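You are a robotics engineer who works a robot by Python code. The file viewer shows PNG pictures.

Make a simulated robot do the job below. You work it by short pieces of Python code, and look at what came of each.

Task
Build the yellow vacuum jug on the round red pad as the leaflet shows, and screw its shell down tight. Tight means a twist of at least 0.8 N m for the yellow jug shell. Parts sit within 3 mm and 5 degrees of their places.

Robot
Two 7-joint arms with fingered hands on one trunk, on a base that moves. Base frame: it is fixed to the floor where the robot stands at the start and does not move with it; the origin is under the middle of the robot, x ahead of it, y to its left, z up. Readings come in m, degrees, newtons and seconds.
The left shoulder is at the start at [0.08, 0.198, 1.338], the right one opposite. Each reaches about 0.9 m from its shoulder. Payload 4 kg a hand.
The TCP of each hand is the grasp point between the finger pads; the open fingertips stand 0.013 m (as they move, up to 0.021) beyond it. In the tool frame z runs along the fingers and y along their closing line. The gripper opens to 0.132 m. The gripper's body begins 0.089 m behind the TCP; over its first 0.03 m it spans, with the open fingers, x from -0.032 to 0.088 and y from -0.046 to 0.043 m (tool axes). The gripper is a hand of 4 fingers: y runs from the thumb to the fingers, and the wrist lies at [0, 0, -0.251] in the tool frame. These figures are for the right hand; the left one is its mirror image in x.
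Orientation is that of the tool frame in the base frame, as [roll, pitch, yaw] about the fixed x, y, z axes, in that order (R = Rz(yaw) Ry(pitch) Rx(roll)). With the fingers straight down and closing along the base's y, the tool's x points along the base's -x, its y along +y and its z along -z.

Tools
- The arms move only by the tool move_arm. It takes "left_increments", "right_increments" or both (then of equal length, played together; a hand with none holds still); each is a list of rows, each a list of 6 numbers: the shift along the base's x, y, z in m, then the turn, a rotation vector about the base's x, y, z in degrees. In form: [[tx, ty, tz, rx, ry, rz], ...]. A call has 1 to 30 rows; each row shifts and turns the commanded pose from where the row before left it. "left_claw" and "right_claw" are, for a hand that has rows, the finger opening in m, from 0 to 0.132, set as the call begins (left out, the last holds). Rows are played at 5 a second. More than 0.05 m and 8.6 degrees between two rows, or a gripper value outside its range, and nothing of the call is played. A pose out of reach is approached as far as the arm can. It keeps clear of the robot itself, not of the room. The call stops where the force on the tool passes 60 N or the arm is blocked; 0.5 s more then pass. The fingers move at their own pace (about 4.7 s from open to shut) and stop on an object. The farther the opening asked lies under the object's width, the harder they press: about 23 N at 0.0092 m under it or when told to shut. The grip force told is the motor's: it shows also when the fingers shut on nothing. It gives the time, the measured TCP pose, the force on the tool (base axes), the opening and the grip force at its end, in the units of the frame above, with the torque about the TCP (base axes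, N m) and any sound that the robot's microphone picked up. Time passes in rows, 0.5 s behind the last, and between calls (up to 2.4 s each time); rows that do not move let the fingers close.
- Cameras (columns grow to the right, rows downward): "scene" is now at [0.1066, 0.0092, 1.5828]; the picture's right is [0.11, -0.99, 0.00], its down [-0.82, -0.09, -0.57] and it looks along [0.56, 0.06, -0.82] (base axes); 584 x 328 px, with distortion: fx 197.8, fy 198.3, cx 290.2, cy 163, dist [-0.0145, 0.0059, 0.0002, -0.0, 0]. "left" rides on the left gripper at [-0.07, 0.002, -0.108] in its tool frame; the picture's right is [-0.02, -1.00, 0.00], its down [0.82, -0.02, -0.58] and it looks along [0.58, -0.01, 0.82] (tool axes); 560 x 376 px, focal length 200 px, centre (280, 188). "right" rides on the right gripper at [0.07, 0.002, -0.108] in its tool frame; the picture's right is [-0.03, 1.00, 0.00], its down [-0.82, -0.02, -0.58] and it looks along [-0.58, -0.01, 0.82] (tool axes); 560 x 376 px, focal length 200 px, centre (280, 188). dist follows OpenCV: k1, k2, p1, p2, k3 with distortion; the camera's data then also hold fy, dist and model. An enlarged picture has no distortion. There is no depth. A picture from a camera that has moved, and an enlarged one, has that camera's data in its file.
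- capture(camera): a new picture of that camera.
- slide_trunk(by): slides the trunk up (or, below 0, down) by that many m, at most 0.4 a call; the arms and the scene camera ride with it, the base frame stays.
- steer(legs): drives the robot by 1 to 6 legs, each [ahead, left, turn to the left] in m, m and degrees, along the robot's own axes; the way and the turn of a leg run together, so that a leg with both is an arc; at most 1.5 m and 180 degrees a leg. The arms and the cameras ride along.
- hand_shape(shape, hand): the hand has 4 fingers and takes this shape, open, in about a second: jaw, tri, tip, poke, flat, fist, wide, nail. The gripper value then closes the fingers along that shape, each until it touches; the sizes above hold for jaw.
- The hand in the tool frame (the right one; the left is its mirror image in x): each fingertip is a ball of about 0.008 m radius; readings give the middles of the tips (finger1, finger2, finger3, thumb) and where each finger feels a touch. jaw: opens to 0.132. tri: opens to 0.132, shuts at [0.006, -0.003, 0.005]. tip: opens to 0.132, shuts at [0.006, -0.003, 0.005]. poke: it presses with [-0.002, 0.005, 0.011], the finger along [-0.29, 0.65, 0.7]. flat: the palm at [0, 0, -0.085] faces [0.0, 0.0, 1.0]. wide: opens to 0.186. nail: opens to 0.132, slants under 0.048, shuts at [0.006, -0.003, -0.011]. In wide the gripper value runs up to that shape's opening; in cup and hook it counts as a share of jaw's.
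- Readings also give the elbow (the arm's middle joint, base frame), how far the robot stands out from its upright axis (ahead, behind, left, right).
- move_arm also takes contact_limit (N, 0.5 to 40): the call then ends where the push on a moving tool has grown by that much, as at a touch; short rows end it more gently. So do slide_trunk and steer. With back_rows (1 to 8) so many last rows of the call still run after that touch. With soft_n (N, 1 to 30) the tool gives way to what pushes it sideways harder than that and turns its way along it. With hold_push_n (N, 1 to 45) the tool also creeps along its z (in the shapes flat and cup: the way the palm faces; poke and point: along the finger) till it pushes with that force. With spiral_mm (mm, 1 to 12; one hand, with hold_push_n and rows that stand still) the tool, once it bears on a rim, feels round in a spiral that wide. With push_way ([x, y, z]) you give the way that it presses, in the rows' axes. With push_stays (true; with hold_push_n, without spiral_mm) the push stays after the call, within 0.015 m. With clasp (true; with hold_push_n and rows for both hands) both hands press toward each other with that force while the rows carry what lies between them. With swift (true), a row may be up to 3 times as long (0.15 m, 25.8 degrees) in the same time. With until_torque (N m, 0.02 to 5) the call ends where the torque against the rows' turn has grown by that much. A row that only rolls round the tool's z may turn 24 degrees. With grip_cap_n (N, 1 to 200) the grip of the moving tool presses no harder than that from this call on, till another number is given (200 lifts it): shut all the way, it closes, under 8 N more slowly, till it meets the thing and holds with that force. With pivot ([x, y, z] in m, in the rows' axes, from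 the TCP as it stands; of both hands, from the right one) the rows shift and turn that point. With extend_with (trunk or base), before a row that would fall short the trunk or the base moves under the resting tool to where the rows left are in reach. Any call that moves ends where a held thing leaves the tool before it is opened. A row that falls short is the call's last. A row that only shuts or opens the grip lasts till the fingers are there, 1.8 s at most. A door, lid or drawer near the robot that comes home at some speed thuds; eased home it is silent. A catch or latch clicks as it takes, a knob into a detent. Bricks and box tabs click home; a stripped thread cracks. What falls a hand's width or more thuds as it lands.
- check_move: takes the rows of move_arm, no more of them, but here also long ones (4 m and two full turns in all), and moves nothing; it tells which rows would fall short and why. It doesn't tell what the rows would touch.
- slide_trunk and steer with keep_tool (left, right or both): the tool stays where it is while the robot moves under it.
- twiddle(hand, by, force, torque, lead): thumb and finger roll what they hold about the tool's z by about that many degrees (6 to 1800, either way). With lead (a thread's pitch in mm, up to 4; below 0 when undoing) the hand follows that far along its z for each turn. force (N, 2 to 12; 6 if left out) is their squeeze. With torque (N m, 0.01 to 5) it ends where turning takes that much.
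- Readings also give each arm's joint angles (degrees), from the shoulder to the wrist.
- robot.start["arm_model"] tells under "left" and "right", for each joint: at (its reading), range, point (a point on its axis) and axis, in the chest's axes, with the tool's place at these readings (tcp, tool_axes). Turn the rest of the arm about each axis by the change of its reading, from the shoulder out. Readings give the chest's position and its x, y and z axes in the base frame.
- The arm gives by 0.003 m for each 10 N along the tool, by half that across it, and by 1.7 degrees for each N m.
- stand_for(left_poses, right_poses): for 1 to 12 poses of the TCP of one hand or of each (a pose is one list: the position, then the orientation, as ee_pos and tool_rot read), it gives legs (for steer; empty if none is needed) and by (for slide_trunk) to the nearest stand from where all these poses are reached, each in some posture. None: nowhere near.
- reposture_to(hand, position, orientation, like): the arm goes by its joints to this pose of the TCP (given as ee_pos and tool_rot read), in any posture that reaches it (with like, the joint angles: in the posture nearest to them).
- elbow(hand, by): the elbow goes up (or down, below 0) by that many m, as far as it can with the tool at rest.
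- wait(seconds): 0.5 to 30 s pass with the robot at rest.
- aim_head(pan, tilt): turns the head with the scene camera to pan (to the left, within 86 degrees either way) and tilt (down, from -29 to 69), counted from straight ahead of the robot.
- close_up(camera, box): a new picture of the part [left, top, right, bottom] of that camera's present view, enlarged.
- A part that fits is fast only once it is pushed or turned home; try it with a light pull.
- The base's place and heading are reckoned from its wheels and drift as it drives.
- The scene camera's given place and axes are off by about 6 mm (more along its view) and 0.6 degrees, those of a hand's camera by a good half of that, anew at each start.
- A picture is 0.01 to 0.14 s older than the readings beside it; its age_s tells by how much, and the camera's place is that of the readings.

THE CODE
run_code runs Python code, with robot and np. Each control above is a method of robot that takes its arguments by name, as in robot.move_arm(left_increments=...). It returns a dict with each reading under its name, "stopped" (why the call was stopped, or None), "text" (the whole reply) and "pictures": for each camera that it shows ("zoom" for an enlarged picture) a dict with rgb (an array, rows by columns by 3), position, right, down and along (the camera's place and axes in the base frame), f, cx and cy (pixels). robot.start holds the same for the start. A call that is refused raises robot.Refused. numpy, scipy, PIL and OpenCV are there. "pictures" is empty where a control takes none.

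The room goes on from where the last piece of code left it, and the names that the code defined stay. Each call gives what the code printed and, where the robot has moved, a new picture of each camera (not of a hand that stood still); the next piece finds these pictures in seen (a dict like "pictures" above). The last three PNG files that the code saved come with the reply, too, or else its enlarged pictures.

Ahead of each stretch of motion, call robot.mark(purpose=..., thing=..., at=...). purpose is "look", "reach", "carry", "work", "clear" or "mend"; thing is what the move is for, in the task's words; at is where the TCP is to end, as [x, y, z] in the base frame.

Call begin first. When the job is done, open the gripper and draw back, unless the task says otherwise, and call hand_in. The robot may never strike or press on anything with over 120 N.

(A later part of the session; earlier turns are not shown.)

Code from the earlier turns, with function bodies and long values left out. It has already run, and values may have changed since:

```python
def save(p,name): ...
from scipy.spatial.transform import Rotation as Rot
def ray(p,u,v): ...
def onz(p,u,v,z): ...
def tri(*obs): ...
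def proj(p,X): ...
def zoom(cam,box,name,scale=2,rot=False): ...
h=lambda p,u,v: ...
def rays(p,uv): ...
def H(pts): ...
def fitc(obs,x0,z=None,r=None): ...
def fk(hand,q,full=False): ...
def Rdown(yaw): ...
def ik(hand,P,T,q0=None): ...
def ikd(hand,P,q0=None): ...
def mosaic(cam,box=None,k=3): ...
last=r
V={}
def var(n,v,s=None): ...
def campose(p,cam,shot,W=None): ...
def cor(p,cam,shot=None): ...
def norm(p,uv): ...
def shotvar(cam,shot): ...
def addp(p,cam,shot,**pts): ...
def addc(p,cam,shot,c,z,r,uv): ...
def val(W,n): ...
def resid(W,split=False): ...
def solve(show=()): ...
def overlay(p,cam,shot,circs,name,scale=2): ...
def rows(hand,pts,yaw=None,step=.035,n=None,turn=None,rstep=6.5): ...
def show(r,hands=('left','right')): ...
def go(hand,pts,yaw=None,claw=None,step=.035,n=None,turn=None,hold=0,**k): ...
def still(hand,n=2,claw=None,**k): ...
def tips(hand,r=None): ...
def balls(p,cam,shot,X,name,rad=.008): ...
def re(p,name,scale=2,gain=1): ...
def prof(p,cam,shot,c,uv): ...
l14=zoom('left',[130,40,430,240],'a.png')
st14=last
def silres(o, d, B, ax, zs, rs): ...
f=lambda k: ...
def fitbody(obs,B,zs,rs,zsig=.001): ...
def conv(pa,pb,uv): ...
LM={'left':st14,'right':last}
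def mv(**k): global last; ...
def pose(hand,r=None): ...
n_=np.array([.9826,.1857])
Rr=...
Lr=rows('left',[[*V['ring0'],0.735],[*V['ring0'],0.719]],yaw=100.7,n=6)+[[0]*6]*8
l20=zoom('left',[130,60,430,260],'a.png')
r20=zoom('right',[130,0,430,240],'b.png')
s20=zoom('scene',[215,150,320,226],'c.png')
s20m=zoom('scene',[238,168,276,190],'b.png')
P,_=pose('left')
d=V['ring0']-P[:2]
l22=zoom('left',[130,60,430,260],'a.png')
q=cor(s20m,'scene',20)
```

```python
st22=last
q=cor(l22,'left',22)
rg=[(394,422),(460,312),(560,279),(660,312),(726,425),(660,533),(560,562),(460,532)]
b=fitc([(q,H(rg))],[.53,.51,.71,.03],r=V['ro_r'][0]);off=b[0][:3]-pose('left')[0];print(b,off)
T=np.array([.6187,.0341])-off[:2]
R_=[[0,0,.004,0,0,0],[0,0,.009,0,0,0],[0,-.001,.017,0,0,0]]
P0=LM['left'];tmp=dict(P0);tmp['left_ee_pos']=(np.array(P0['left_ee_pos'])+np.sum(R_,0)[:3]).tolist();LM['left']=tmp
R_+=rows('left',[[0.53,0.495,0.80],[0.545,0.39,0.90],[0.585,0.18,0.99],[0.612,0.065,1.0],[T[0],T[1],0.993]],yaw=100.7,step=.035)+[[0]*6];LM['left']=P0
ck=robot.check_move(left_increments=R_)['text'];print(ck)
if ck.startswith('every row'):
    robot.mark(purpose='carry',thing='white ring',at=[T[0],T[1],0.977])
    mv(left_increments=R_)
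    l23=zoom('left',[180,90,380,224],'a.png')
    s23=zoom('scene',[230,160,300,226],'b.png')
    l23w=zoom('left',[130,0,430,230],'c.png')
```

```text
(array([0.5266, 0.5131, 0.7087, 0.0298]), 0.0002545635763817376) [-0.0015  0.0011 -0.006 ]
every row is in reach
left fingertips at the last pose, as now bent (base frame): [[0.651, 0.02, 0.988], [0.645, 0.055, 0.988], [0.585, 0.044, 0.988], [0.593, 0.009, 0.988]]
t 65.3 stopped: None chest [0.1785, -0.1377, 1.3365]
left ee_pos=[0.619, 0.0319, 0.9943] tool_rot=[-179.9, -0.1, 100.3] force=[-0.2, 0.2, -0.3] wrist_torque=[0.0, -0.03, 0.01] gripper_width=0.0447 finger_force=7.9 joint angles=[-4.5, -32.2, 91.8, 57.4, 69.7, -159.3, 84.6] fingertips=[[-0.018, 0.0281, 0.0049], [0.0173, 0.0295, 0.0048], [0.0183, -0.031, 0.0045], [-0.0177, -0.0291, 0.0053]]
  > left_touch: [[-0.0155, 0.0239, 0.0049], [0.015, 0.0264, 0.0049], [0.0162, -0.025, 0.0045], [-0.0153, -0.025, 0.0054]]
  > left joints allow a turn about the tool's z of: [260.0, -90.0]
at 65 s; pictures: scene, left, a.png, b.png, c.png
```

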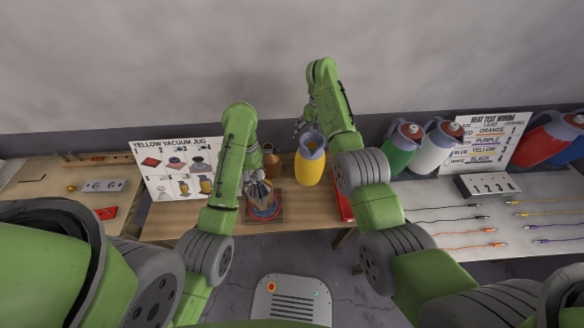

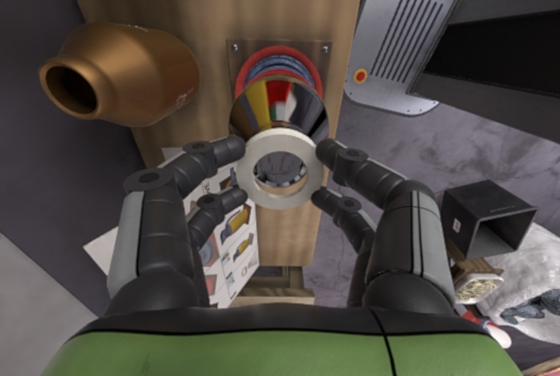

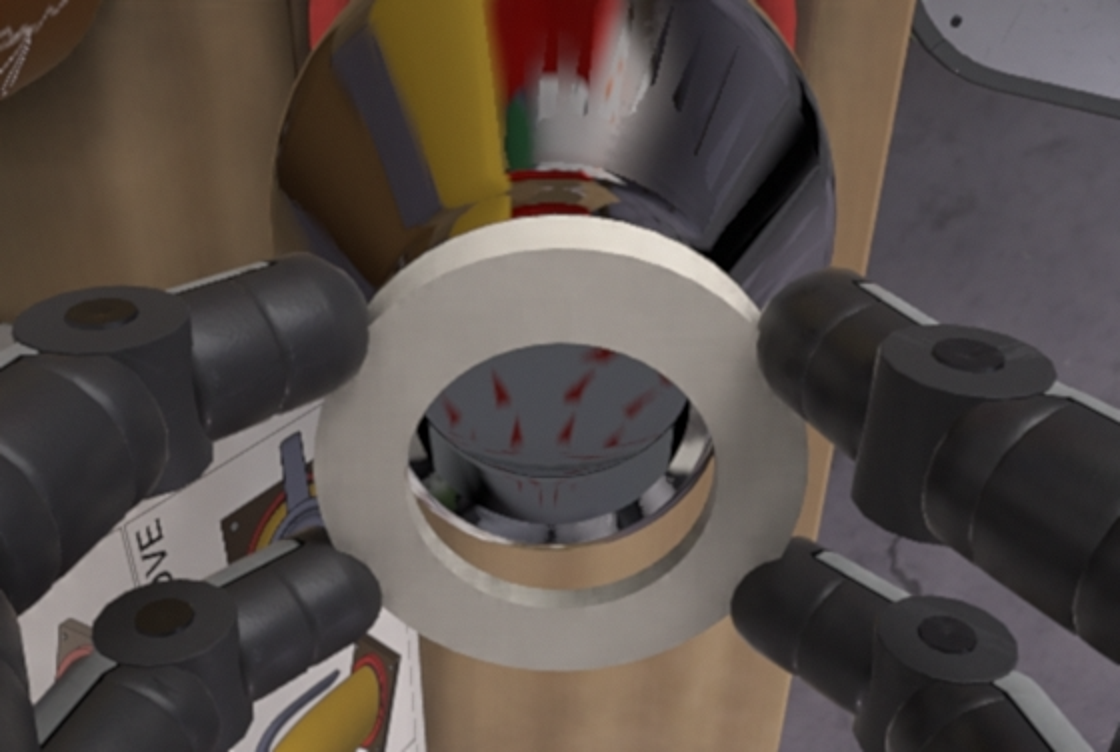

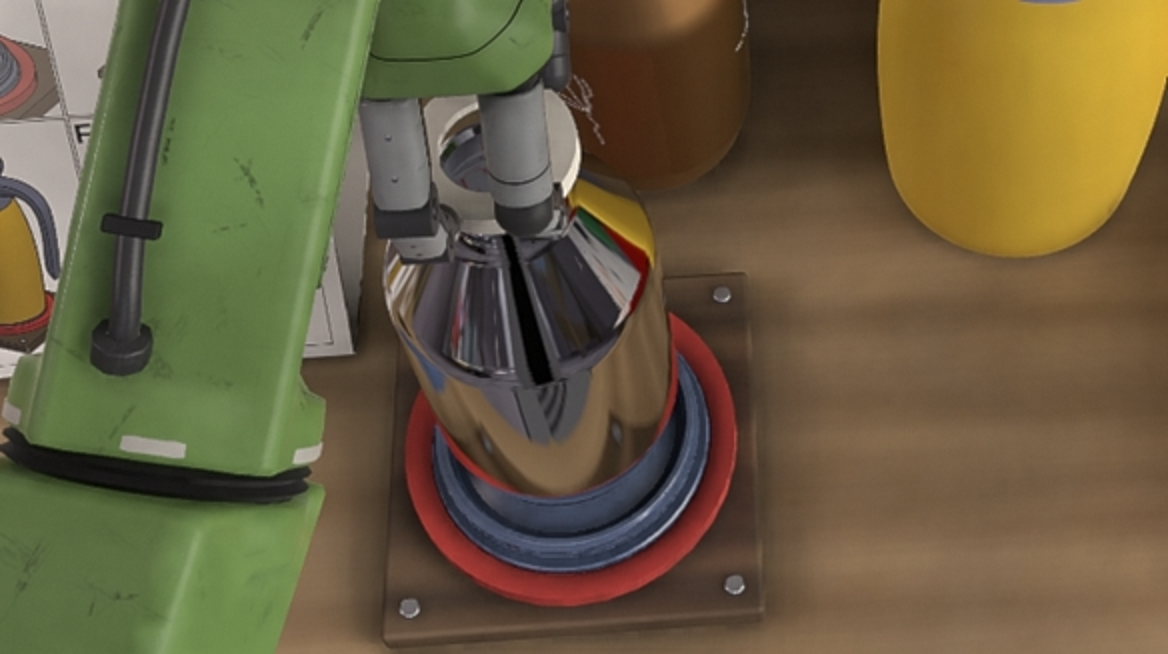

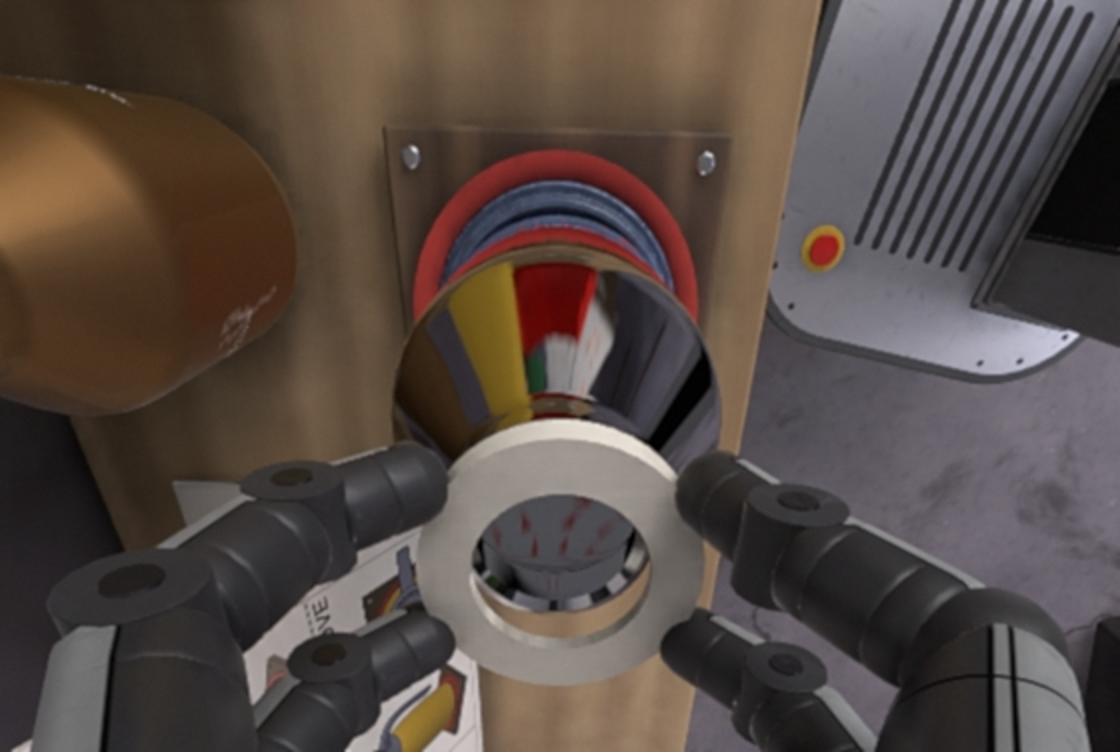

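```python
st23=last
addp(l23w,'left',23,FR=(411,157),NR=(707,162));addp(s23,'scene',23,NL=(409,607),NR=(734,584),FR=(722,294))
var('flm',[.6186,.034],1);var('dzf',.055,.0008);var('ring23',[.618,.033],1);var('dz23',.28,.01)
addc(s20m,'scene',20,'flm','fm_z+dzf','fm_r',[(368,305),(400,225),(480,153),(590,130),(690,155),(750,215)])
addc(s20m,'scene',20,'flm','fm_z+dzf','fi_r',[(411,330),(440,235),(510,182),(590,165),(680,195),(735,285),(705,372),(630,428),(550,446),(460,415)])
addc(l23,'left',23,'flm','fm_z+dzf','fm_r',[(415,490),(450,521),(500,542),(555,549),(620,538),(670,508),(708,465)])
addc(l23,'left',23,'flm','fm_z+dzf','fi_r',[(429,430),(455,485),(555,522),(655,482),(689,415)])
addc(l23,'left',23,'ring23','rh_z+dz23','ro_r',[(313,460),(330,385),(400,305),(480,261),(560,248),(650,265),(725,310),(808,460),(720,622),(640,659),(560,670),(480,659),(400,621)])
addc(l23,'left',23,'ring23','rh_z+dz23','rh_r',[(405,475),(450,381),(560,342),(672,383),(717,477),(670,570),(560,608),(450,568)])
solve(['base','cu','flm','dzf','fm_z','ring23','dz23','rh_z','rb_z'])
s23z=zoom('scene',[246,164,276,184],'a.png')
overlay(s23z,'scene',23,[('ring23','rh_z+dz23','ro_r'),('ring23','rh_z+dz23','rh_r')],'a.png')
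overlay(l23,'left',23,[('ring23','rh_z+dz23','ro_r'),('flm','fm_z+dzf','fm_r')],'b.png')
```

```text
rms 0.7895011197934921
  big ('left', 23, ('flm', 'fm_z+dzf', 'fi_r')) [-5.8 -0.5 -0.1 -0.3 -1.1]
base [0.6195 0.0349] +- [0.0004 0.0003]
cu [0.6191 0.0345] +- [0.0004 0.0005]
flm [0.619  0.0343] +- [0.0004 0.0006]
dzf [0.0543] +- [0.0007]
fm_z [0.9114] +- [0.0013]
ring23 [0.6183 0.0328] +- [0.0004 0.0005]
dz23 [0.2798] +- [0.0006]
rh_z [0.709] +- [0.0012]
rb_z [0.6987] +- [0.0012]
at 65 s; pictures: a.png, b.png
```

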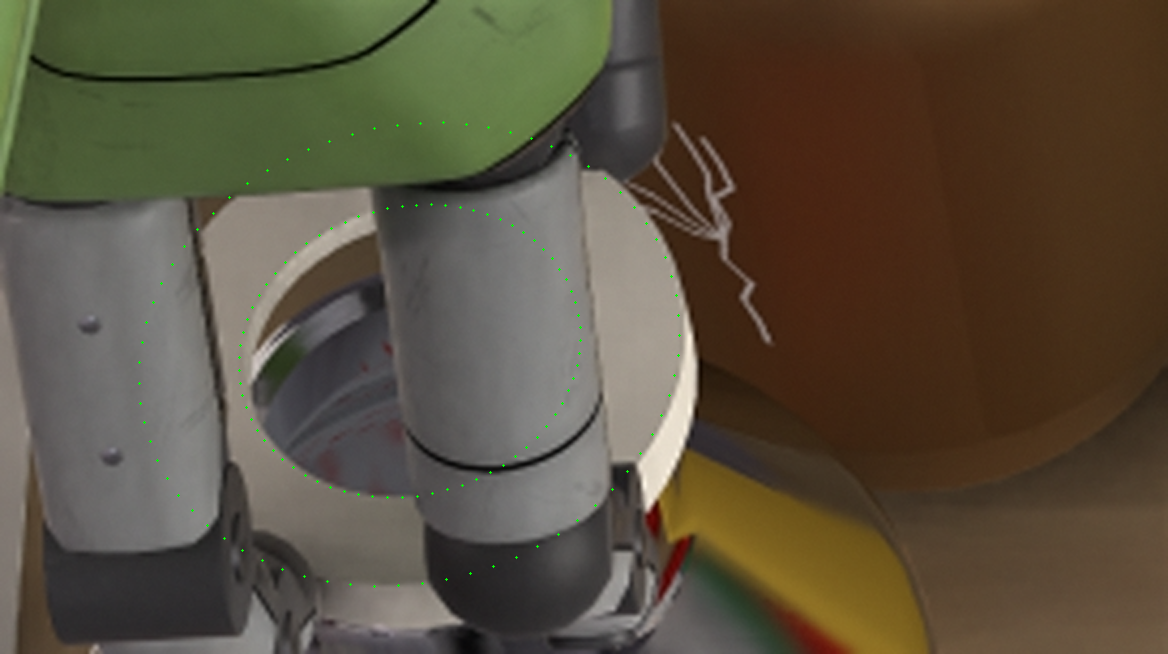

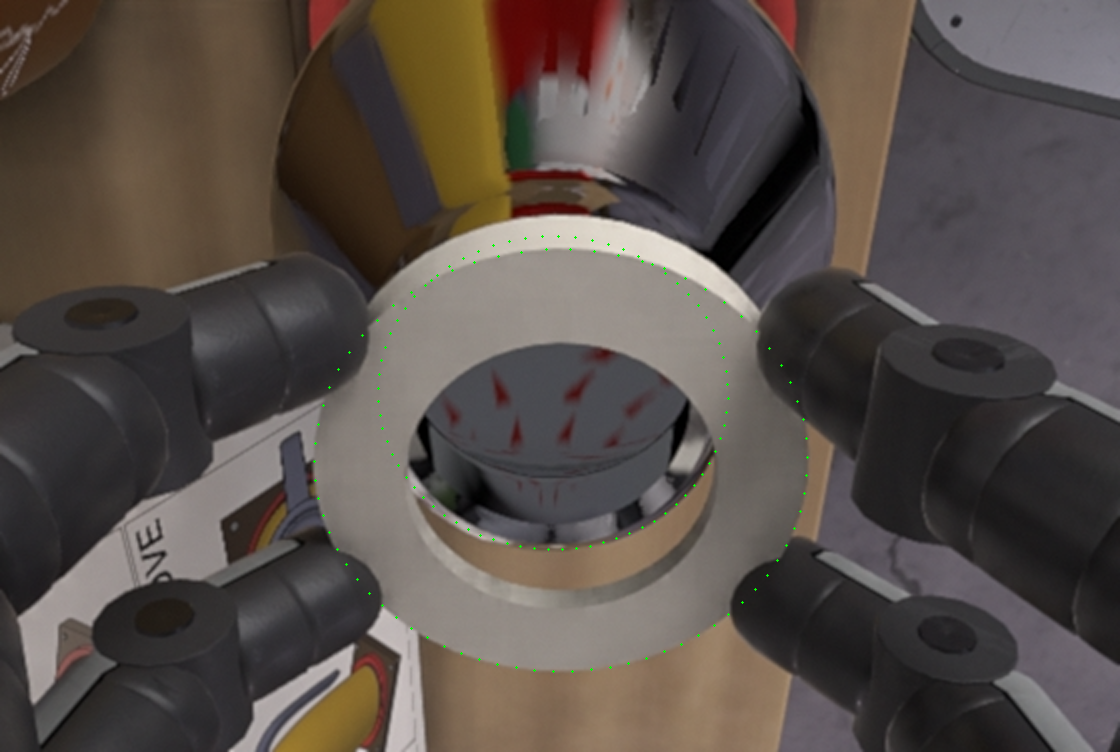

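```python
P,_=pose('left');Tg=P[:2]+V['flm']-V['ring23']
go('left',[*Tg,P[2]-0.0095],yaw=100.4,n=3,hold=1)
P,_=pose('left');d=Tg-P[:2];print('left over',d)
if np.linalg.norm(d)<0.002:
    d=d*0.7
    mv(left_increments=[[d[0],d[1],-0.0012,0,0,0]]+[[0,0,-0.0012,0,0,0]]*9,contact_limit=2)
l24=zoom('left',[180,90,380,224],'a.png')
s24=zoom('scene',[246,164,276,184],'b.png')
```

```text
t 66.2 stopped: None chest [0.1785, -0.1376, 1.3365]
left ee_pos=[0.6204, 0.0337, 0.9831] tool_rot=[-180.0, 0.0, 100.4] force=[-0.3, 0.0, 0.1] wrist_torque=[0.01, 0.01, 0.0] gripper_width=0.0447 finger_force=8.2 joint angles=[-4.2, -31.2, 88.6, 59.0, 68.2, -157.6, 82.8] fingertips=[[-0.018, 0.0281, 0.0049], [0.0173, 0.0295, 0.0048], [0.0183, -0.031, 0.0045], [-0.0177, -0.0291, 0.0053]]
  > left_touch: [[-0.0156, 0.0241, 0.0056], [0.0148, 0.0263, 0.0055], [0.0161, -0.0268, 0.0047], [-0.0154, -0.0254, 0.0041]]
  > left joints allow a turn about the tool's z of: [260.0, -90.0]
left over [-0.0006 -0.0003]
t 68.8 stopped: stopped in row 10 (left hand): the force on the tool changed by as much as was asked; the commanded pose now lies on the row's line, as far along as the tool got chest [0.1785, -0.1377, 1.3365]
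left ee_pos=[0.6191, 0.0332, 0.9741] tool_rot=[-180.0, -0.1, 100.4] force=[-0.5, 0.0, 0.9] wrist_torque=[-0.01, 0.04, -0.01] gripper_width=0.0447 finger_force=8.3 joint angles=[-4.2, -30.8, 86.1, 60.6, 66.7, -156.0, 81.4] fingertips=[[-0.018, 0.0281, 0.0049], [0.0173, 0.0295, 0.0048], [0.0183, -0.031, 0.0045], [-0.0177, -0.0291, 0.0053]]
  > left_touch: [[-0.0157, 0.0243, 0.0047], [0.0145, 0.0259, 0.0052], [0.0154, -0.0262, 0.0048], [-0.0151, -0.0249, 0.005]]
  > left joints allow a turn about the tool's z of: [260.0, -100.0]
  > stopped in row 10 (left hand): the force on the tool changed by as much as was asked; the commanded pose now lies on the row's line, as far along as the tool got
at 69 s; pictures: scene, left, a.png, b.png
```

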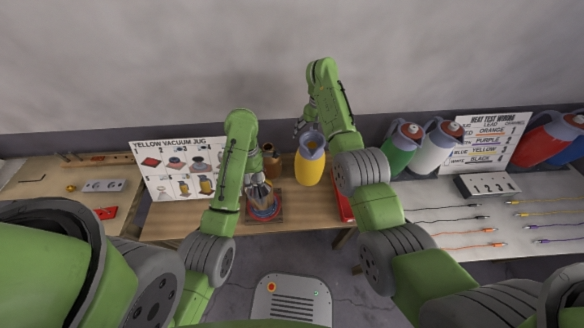

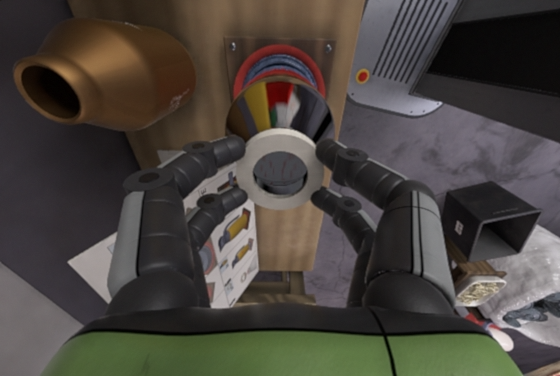

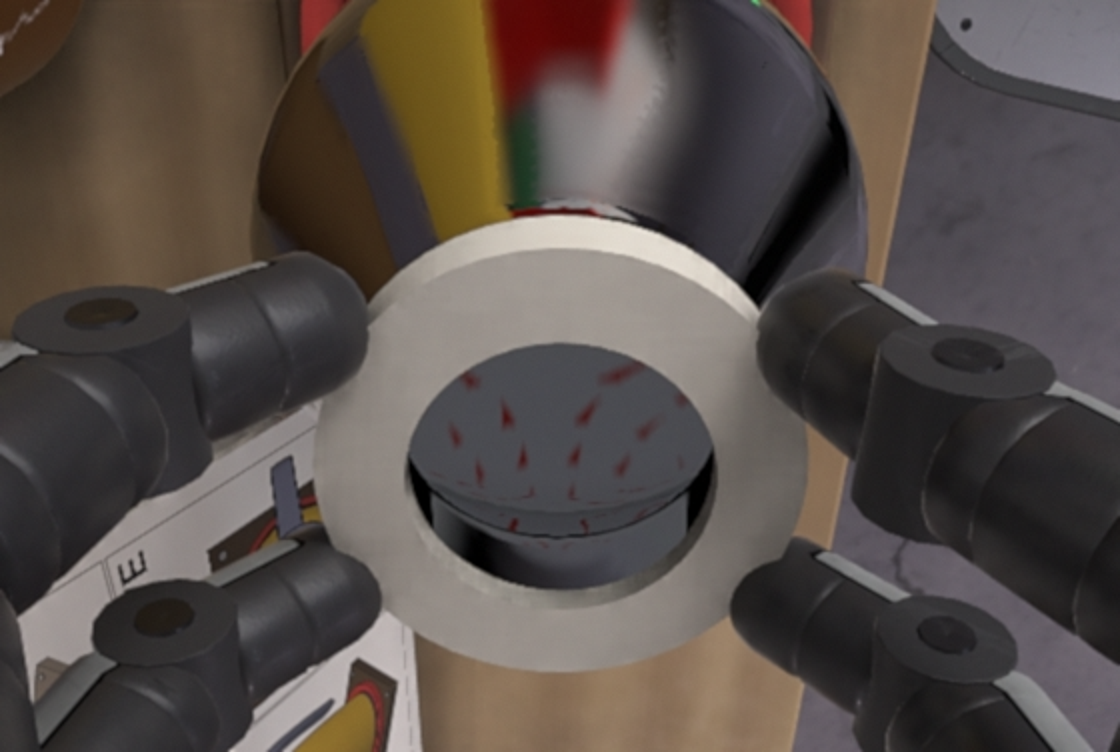

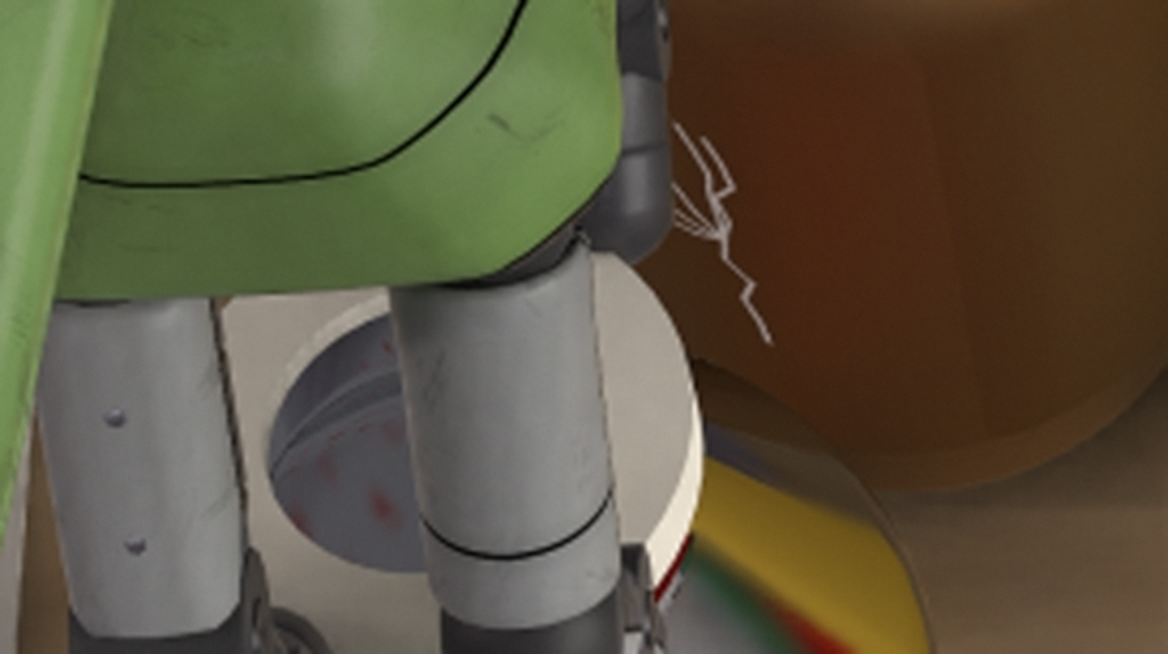

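```python
st24=last
robot.mark(purpose='clear',thing='white ring',at=[0.585,0.29,1.0])
still('left',2,claw=0.07)
l25=zoom('left',[180,90,380,224],'x.png')
Lr=[[0,0,.008,0,0,0],[0,0,.014,0,0,0]]
P0=LM['left'];tmp=dict(P0);tmp['left_ee_pos']=(np.array(P0['left_ee_pos'])+np.sum(Lr,0)[:3]).tolist();LM['left']=tmp
Lr+=rows('left',[[0.619,0.06,1.004],[0.585,0.29,1.0]],yaw=180,n=12);LM['left']=P0
TS=V['sh0']+[0.001,0.0008]
Rr=[[0]*6]*8+rows('right',[[*TS,0.985],[*TS,0.956]],yaw=181,n=6)
ck=robot.check_move(left_increments=Lr,right_increments=Rr)['text'];print(ck)
if ck.startswith('every row'):
    robot.mark(purpose='reach',thing='yellow jug shell',at=[*TS,0.956])
    mv(left_increments=Lr+[[0]*6],right_increments=Rr+[[0]*6])
    r26=zoom('right',[110,0,450,270],'a.png')
    s26=zoom('scene',[225,160,305,226],'b.png')
    l26=zoom('left',[340,0,560,160],'c.png')
```

```text
t 70.3 stopped: None chest [0.1784, -0.1377, 1.3365]
left ee_pos=[0.619, 0.0332, 0.9741] tool_rot=[179.9, -0.1, 100.4] force=[0.0, -0.5, 0.0] wrist_torque=[0.01, -0.01, 0.01] gripper_width=0.0689 finger_force=0.0 joint angles=[-4.2, -30.8, 86.1, 60.7, 66.7, -155.9, 81.3] fingertips=[[-0.0183, 0.0423, 0.0045], [0.0192, 0.0434, 0.0046], [0.0179, -0.0425, 0.0044], [-0.0176, -0.0431, 0.0056]]
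  > left_mean force: [0.08, -0.03, 0.28]
  > right_mean force: [-0.01, -0.03, 0.19]
  > left joints allow a turn about the tool's z of: [260.0, -100.0]
every row is in reach
left fingertips at the last pose, as now bent (base frame): [[0.603, 0.333, 0.995], [0.567, 0.334, 0.995], [0.568, 0.248, 0.995], [0.604, 0.248, 0.995]]
right fingertips at the last pose, as now bent (base frame): [[0.793, -0.081, 0.951], [0.829, -0.08, 0.951], [0.831, -0.228, 0.951], [0.795, -0.229, 0.951]]
t 73.8 stopped: None chest [0.1779, -0.1368, 1.3341]
left ee_pos=[0.5848, 0.2913, 0.9994] tool_rot=[179.9, 0.0, -179.7] force=[0.8, 0.3, -0.4] wrist_torque=[-0.01, -0.03, -0.01] gripper_width=0.069 finger_force=0.0 joint angles=[35.2, -21.7, 92.0, 44.9, 64.8, -153.6, 119.9] fingertips=[[-0.0183, 0.0423, 0.0045], [0.0192, 0.0434, 0.0046], [0.0179, -0.0425, 0.0044], [-0.0176, -0.0431, 0.0056]]
right ee_pos=[0.8118, -0.1538, 0.9556] tool_rot=[-179.9, 0.2, -179.0] force=[0.9, -0.7, -0.5] wrist_torque=[-0.01, 0.03, -0.01] gripper_width=0.1306 finger_force=0.0 joint angles=[-18.1, 38.2, 36.7, 24.7, 136.9, 123.6, 64.1] fingertips=[[0.0185, 0.0747, 0.0055], [-0.0181, 0.0734, 0.0049], [-0.0187, -0.0737, 0.0045], [0.0177, -0.0745, 0.0047]]
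  > left joints allow a turn about the tool's z of: [300.0, -50.0]
  > right joints allow a turn about the tool's z of: [110.0, -240.0]
at 74 s; pictures: scene, right, left, a.png, b.png, c.png
```

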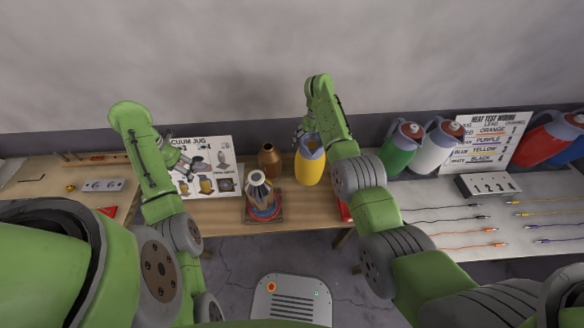

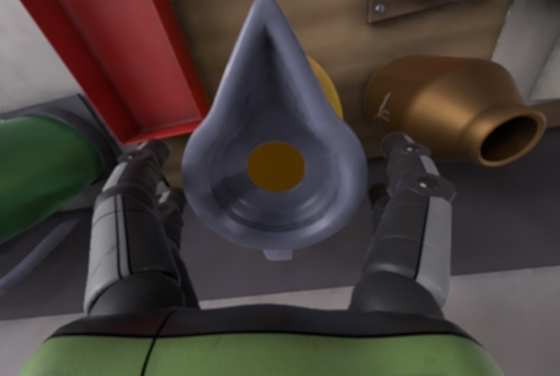

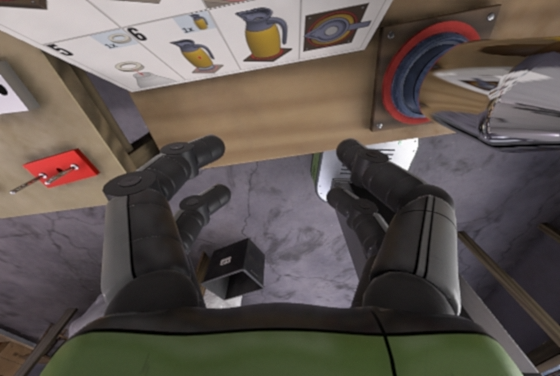

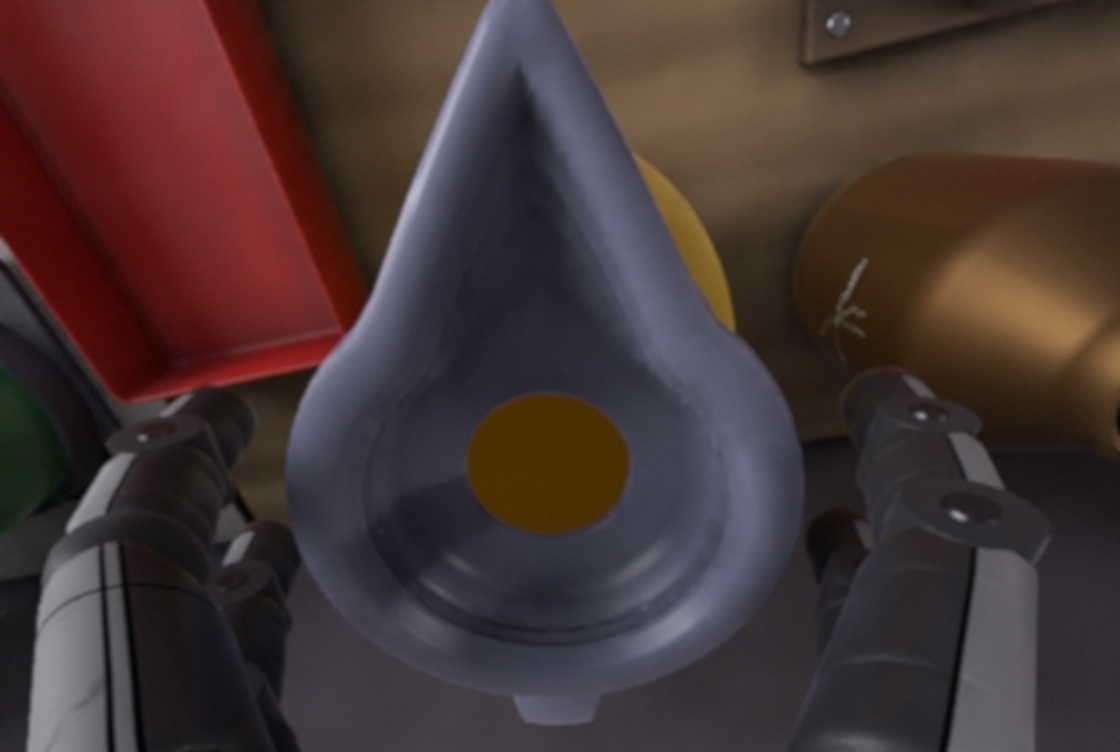

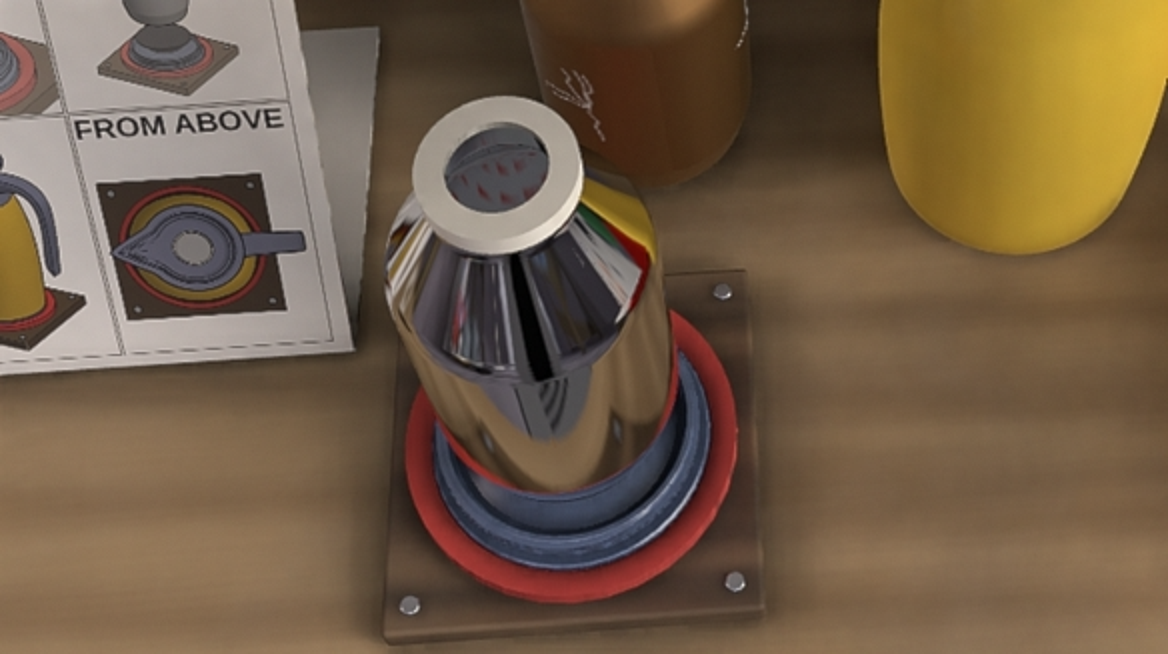

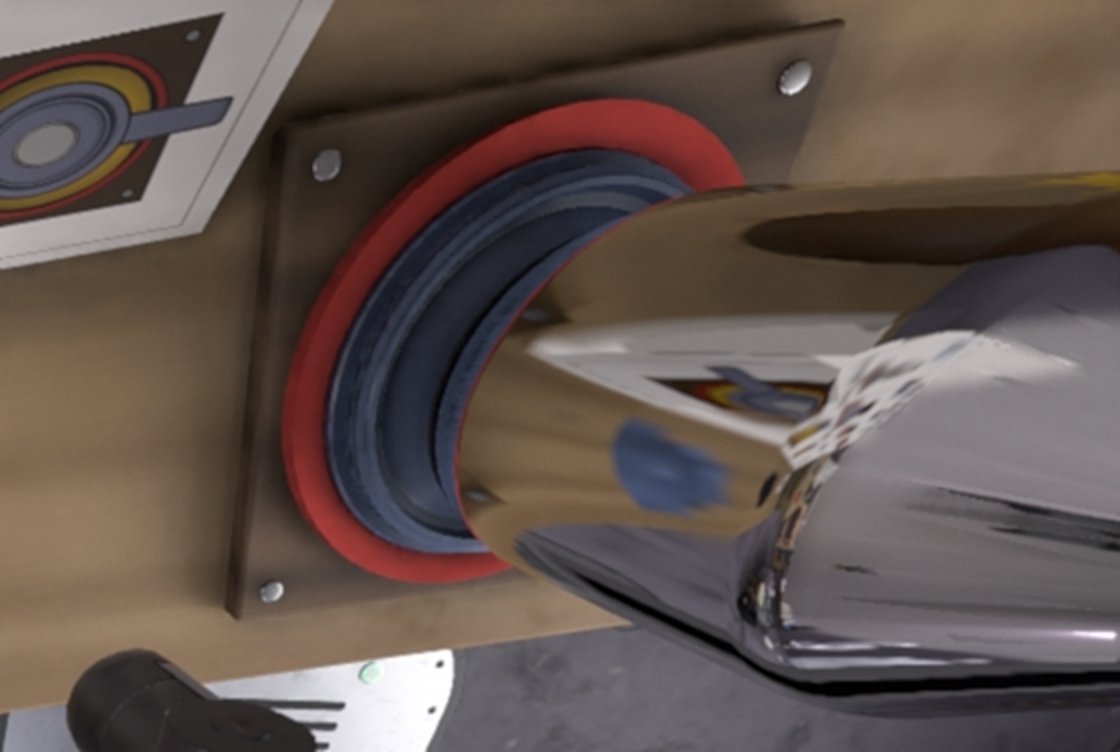

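```python
st26=last
addp(s26,'scene',26,NL=(409,605),NR=(735,581),FR=(723,291));addp(l26,'left',26,FL=(327,165),FR=(795,77),NL=(272,591));addp(r26,'right',26,FR=(839,23))
var('ring',[.619,.034],1);var('dzr',.26,.002)
addc(s26,'scene',26,'ring','rh_z+dzr','ro_r',[(413,170),(438,119),(500,95),(556,115),(579,163),(555,213),(493,238),(435,218)])
hole26=[(466,464),(490,413),(548,392),(607,413),(631,464),(607,515),(548,536),(490,515)]
rim26=[(286,480),(308,388),(335,603),(430,672),(510,693),(610,692),(690,663),(770,585),(804,480),(778,385)]
addc(r26,'right',26,'sh0','sh_z','sh_r',hole26);addc(r26,'right',26,'sh0','st_z','st_r',rim26)
solve(['base','ring','dzr','rh_z','sh0','sh_z','st_z','sb_z','sb_r','cam_right'])
print(pose('right')[0])
```

```text
rms 0.7872911462155752
  big ('left', 23, ('flm', 'fm_z+dzf', 'fi_r')) [-5.8 -0.6 -0.2 -0.3 -1. ]
base [0.6195 0.035 ] +- [0.0004 0.0003]
ring [0.6207 0.0343] +- [0.0013 0.0009]
dzr [0.2593] +- [0.0019]
rh_z [0.7094] +- [0.0012]
sh0 [ 0.8125 -0.1558] +- [0.0006 0.0004]
sh_z [0.9431] +- [0.0013]
st_z [0.9706] +- [0.0013]
sb_z [0.7011] +- [0.0018]
sb_r [0.0644] +- [0.001]
cam_right [ 0.0024  0.0012 -0.0029 -0.0041 -0.0033  0.0003] +- [0.0004 0.0007 0.0012 0.0016 0.0012 0.0011]
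[ 0.8118 -0.1538  0.9556]
at 74 s; pictures: none, as the robot has not moved
```

```python
mv(right_increments=[[0.0008,-0.0008,0,0,0,0]]+[[0]*6]*3,right_claw=0.06,grip_cap_n=200)
r27=zoom('right',[110,0,450,270],'a.png')
s27=zoom('scene',[260,124,370,188],'b.png')
```

```text
t 75.7 stopped: None chest [0.1783, -0.1366, 1.3341]
right ee_pos=[0.8129, -0.1554, 0.9545] tool_rot=[180.0, 0.2, -179.0] force=[0.9, -0.4, 0.3] wrist_torque=[0.0, 0.03, 0.0] gripper_width=0.0817 finger_force=23.1 joint angles=[-17.9, 38.2, 36.7, 24.8, 137.0, 123.6, 64.0] fingertips=[[0.0181, 0.049, 0.0048], [-0.0182, 0.0481, 0.0055], [-0.018, -0.0451, 0.0048], [0.0187, -0.048, 0.0048]]
  > left_mean force: [0.24, 0.01, -0.09]
  > right_mean force: [0.18, -0.14, -0.23]
  > right_touch: [[0.0169, 0.0442, 0.0042], [-0.017, 0.0439, 0.0037], [-0.0165, -0.0418, 0.0039], [0.0175, -0.0477, -0.0189]]
  > right joints allow a turn about the tool's z of: [110.0, -240.0]
at 76 s; pictures: scene, right, a.png, b.png
```

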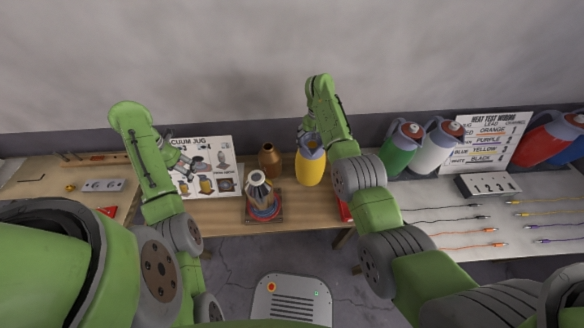

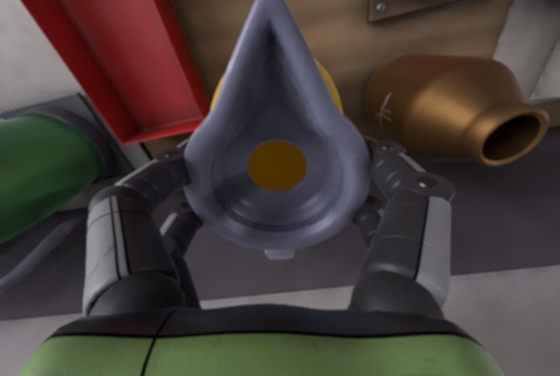

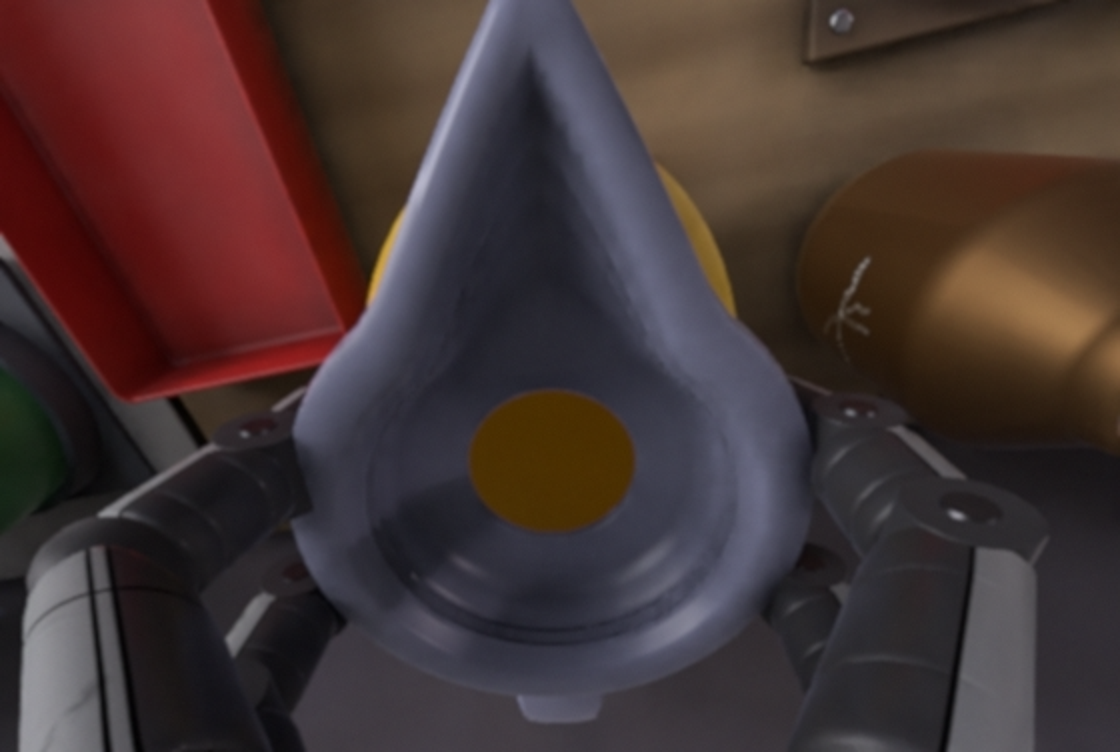

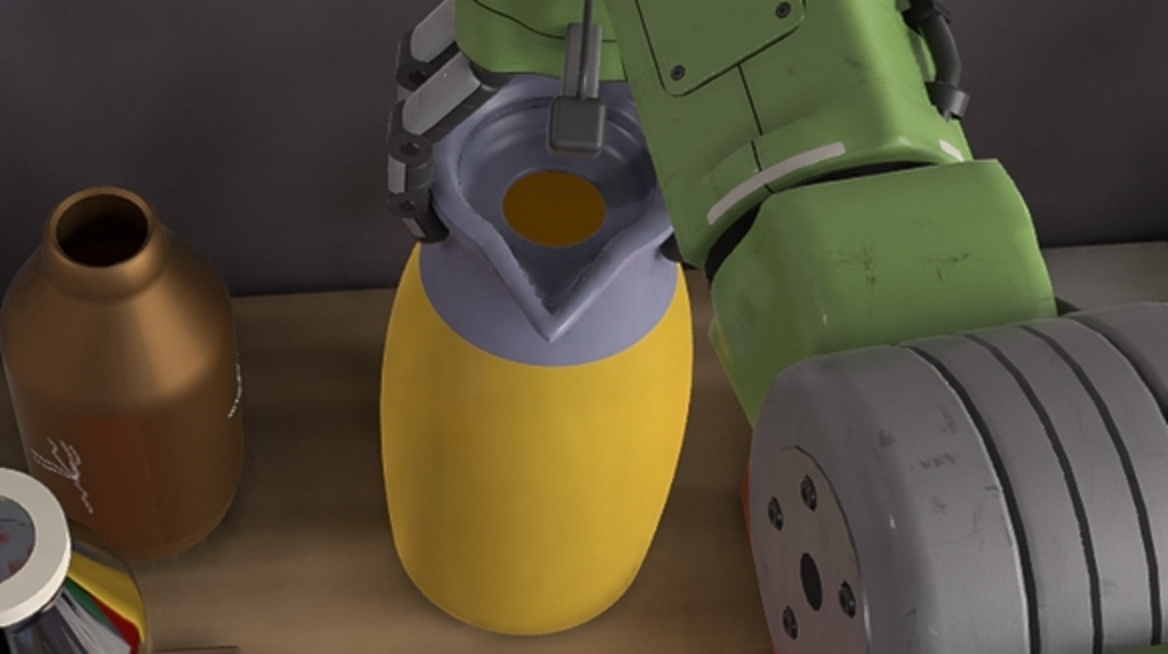

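```python
st27=last
print(last['trunk travel left (down, up)'])
robot.mark(purpose='carry',thing='yellow jug shell',at=[0.6195,0.035,0.99])
last=robot.slide_trunk(by=round(last['trunk travel left (down, up)'][1]-0.002,3));LM['left']=LM['right']=last;show(last)
st28=last
r28=zoom('right',[110,0,450,270],'a.png')
s28=zoom('scene',[260,124,370,188],'b.png')
ch=np.array(last['chest position']);q=last['right_joint angles']
for X in([.8,-.155,1.15],[.775,-.14,1.235],[.70,-.055,1.245],[.6195,.035,1.24],[.6195,.035,1.1],[.6195,.035,.985]):
    q,e=ik('right',np.array(X)-ch,Rdown(181),q);print(X,q.round(0),round(e,1))
```

```text
[-0.746, 0.094]
t 77.7 stopped: None chest [0.1789, -0.1362, 1.4245]
left ee_pos=[0.5845, 0.2922, 1.0906] tool_rot=[179.9, 0.0, -179.7] force=[-0.4, -0.1, 0.3] wrist_torque=[0.02, 0.0, -0.01] gripper_width=0.069 finger_force=0.0 joint angles=[35.2, -22.0, 92.7, 44.4, 64.6, -153.4, 119.7] fingertips=[[-0.0183, 0.0423, 0.0045], [0.0192, 0.0434, 0.0046], [0.0179, -0.0425, 0.0044], [-0.0176, -0.0431, 0.0056]]
right ee_pos=[0.8138, -0.156, 1.0475] tool_rot=[-179.9, 0.1, -179.0] force=[0.1, 0.6, -1.5] wrist_torque=[0.0, 0.04, 0.05] gripper_width=0.0817 finger_force=23.4 joint angles=[-17.9, 38.5, 36.4, 25.0, 136.6, 124.1, 63.7] fingertips=[[0.0181, 0.049, 0.0048], [-0.0182, 0.0481, 0.0055], [-0.018, -0.0451, 0.0048], [0.0187, -0.048, 0.0048]]
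  > right_touch: [[0.0173, 0.0441, 0.0046], [-0.017, 0.0445, 0.0035], [-0.0178, -0.0423, 0.0042], [0.0168, -0.0479, -0.0187]]
[0.8, -0.155, 1.15] [-18.  39.  55.  15. 127. 139.  54.] 0.0
[0.775, -0.14, 1.235] [-21.  43.  68.   2. 118. 150.  48.] 0.0
[0.7, -0.055, 1.245] [-32.  35.  79.   2. 110. 159.  51.] 0.0
[0.6195, 0.035, 1.24] [-46.  32.  80.   5. 107. 163.  61.] 0.0
[0.6195, 0.035, 1.1] [-46.  17.  65.  29. 123. 144.  78.] 0.0
[0.6195, 0.035, 0.985] [-46.  15.  49.  35. 137. 123.  92.] 0.0
at 78 s; pictures: scene, right, left, a.png, b.png
```

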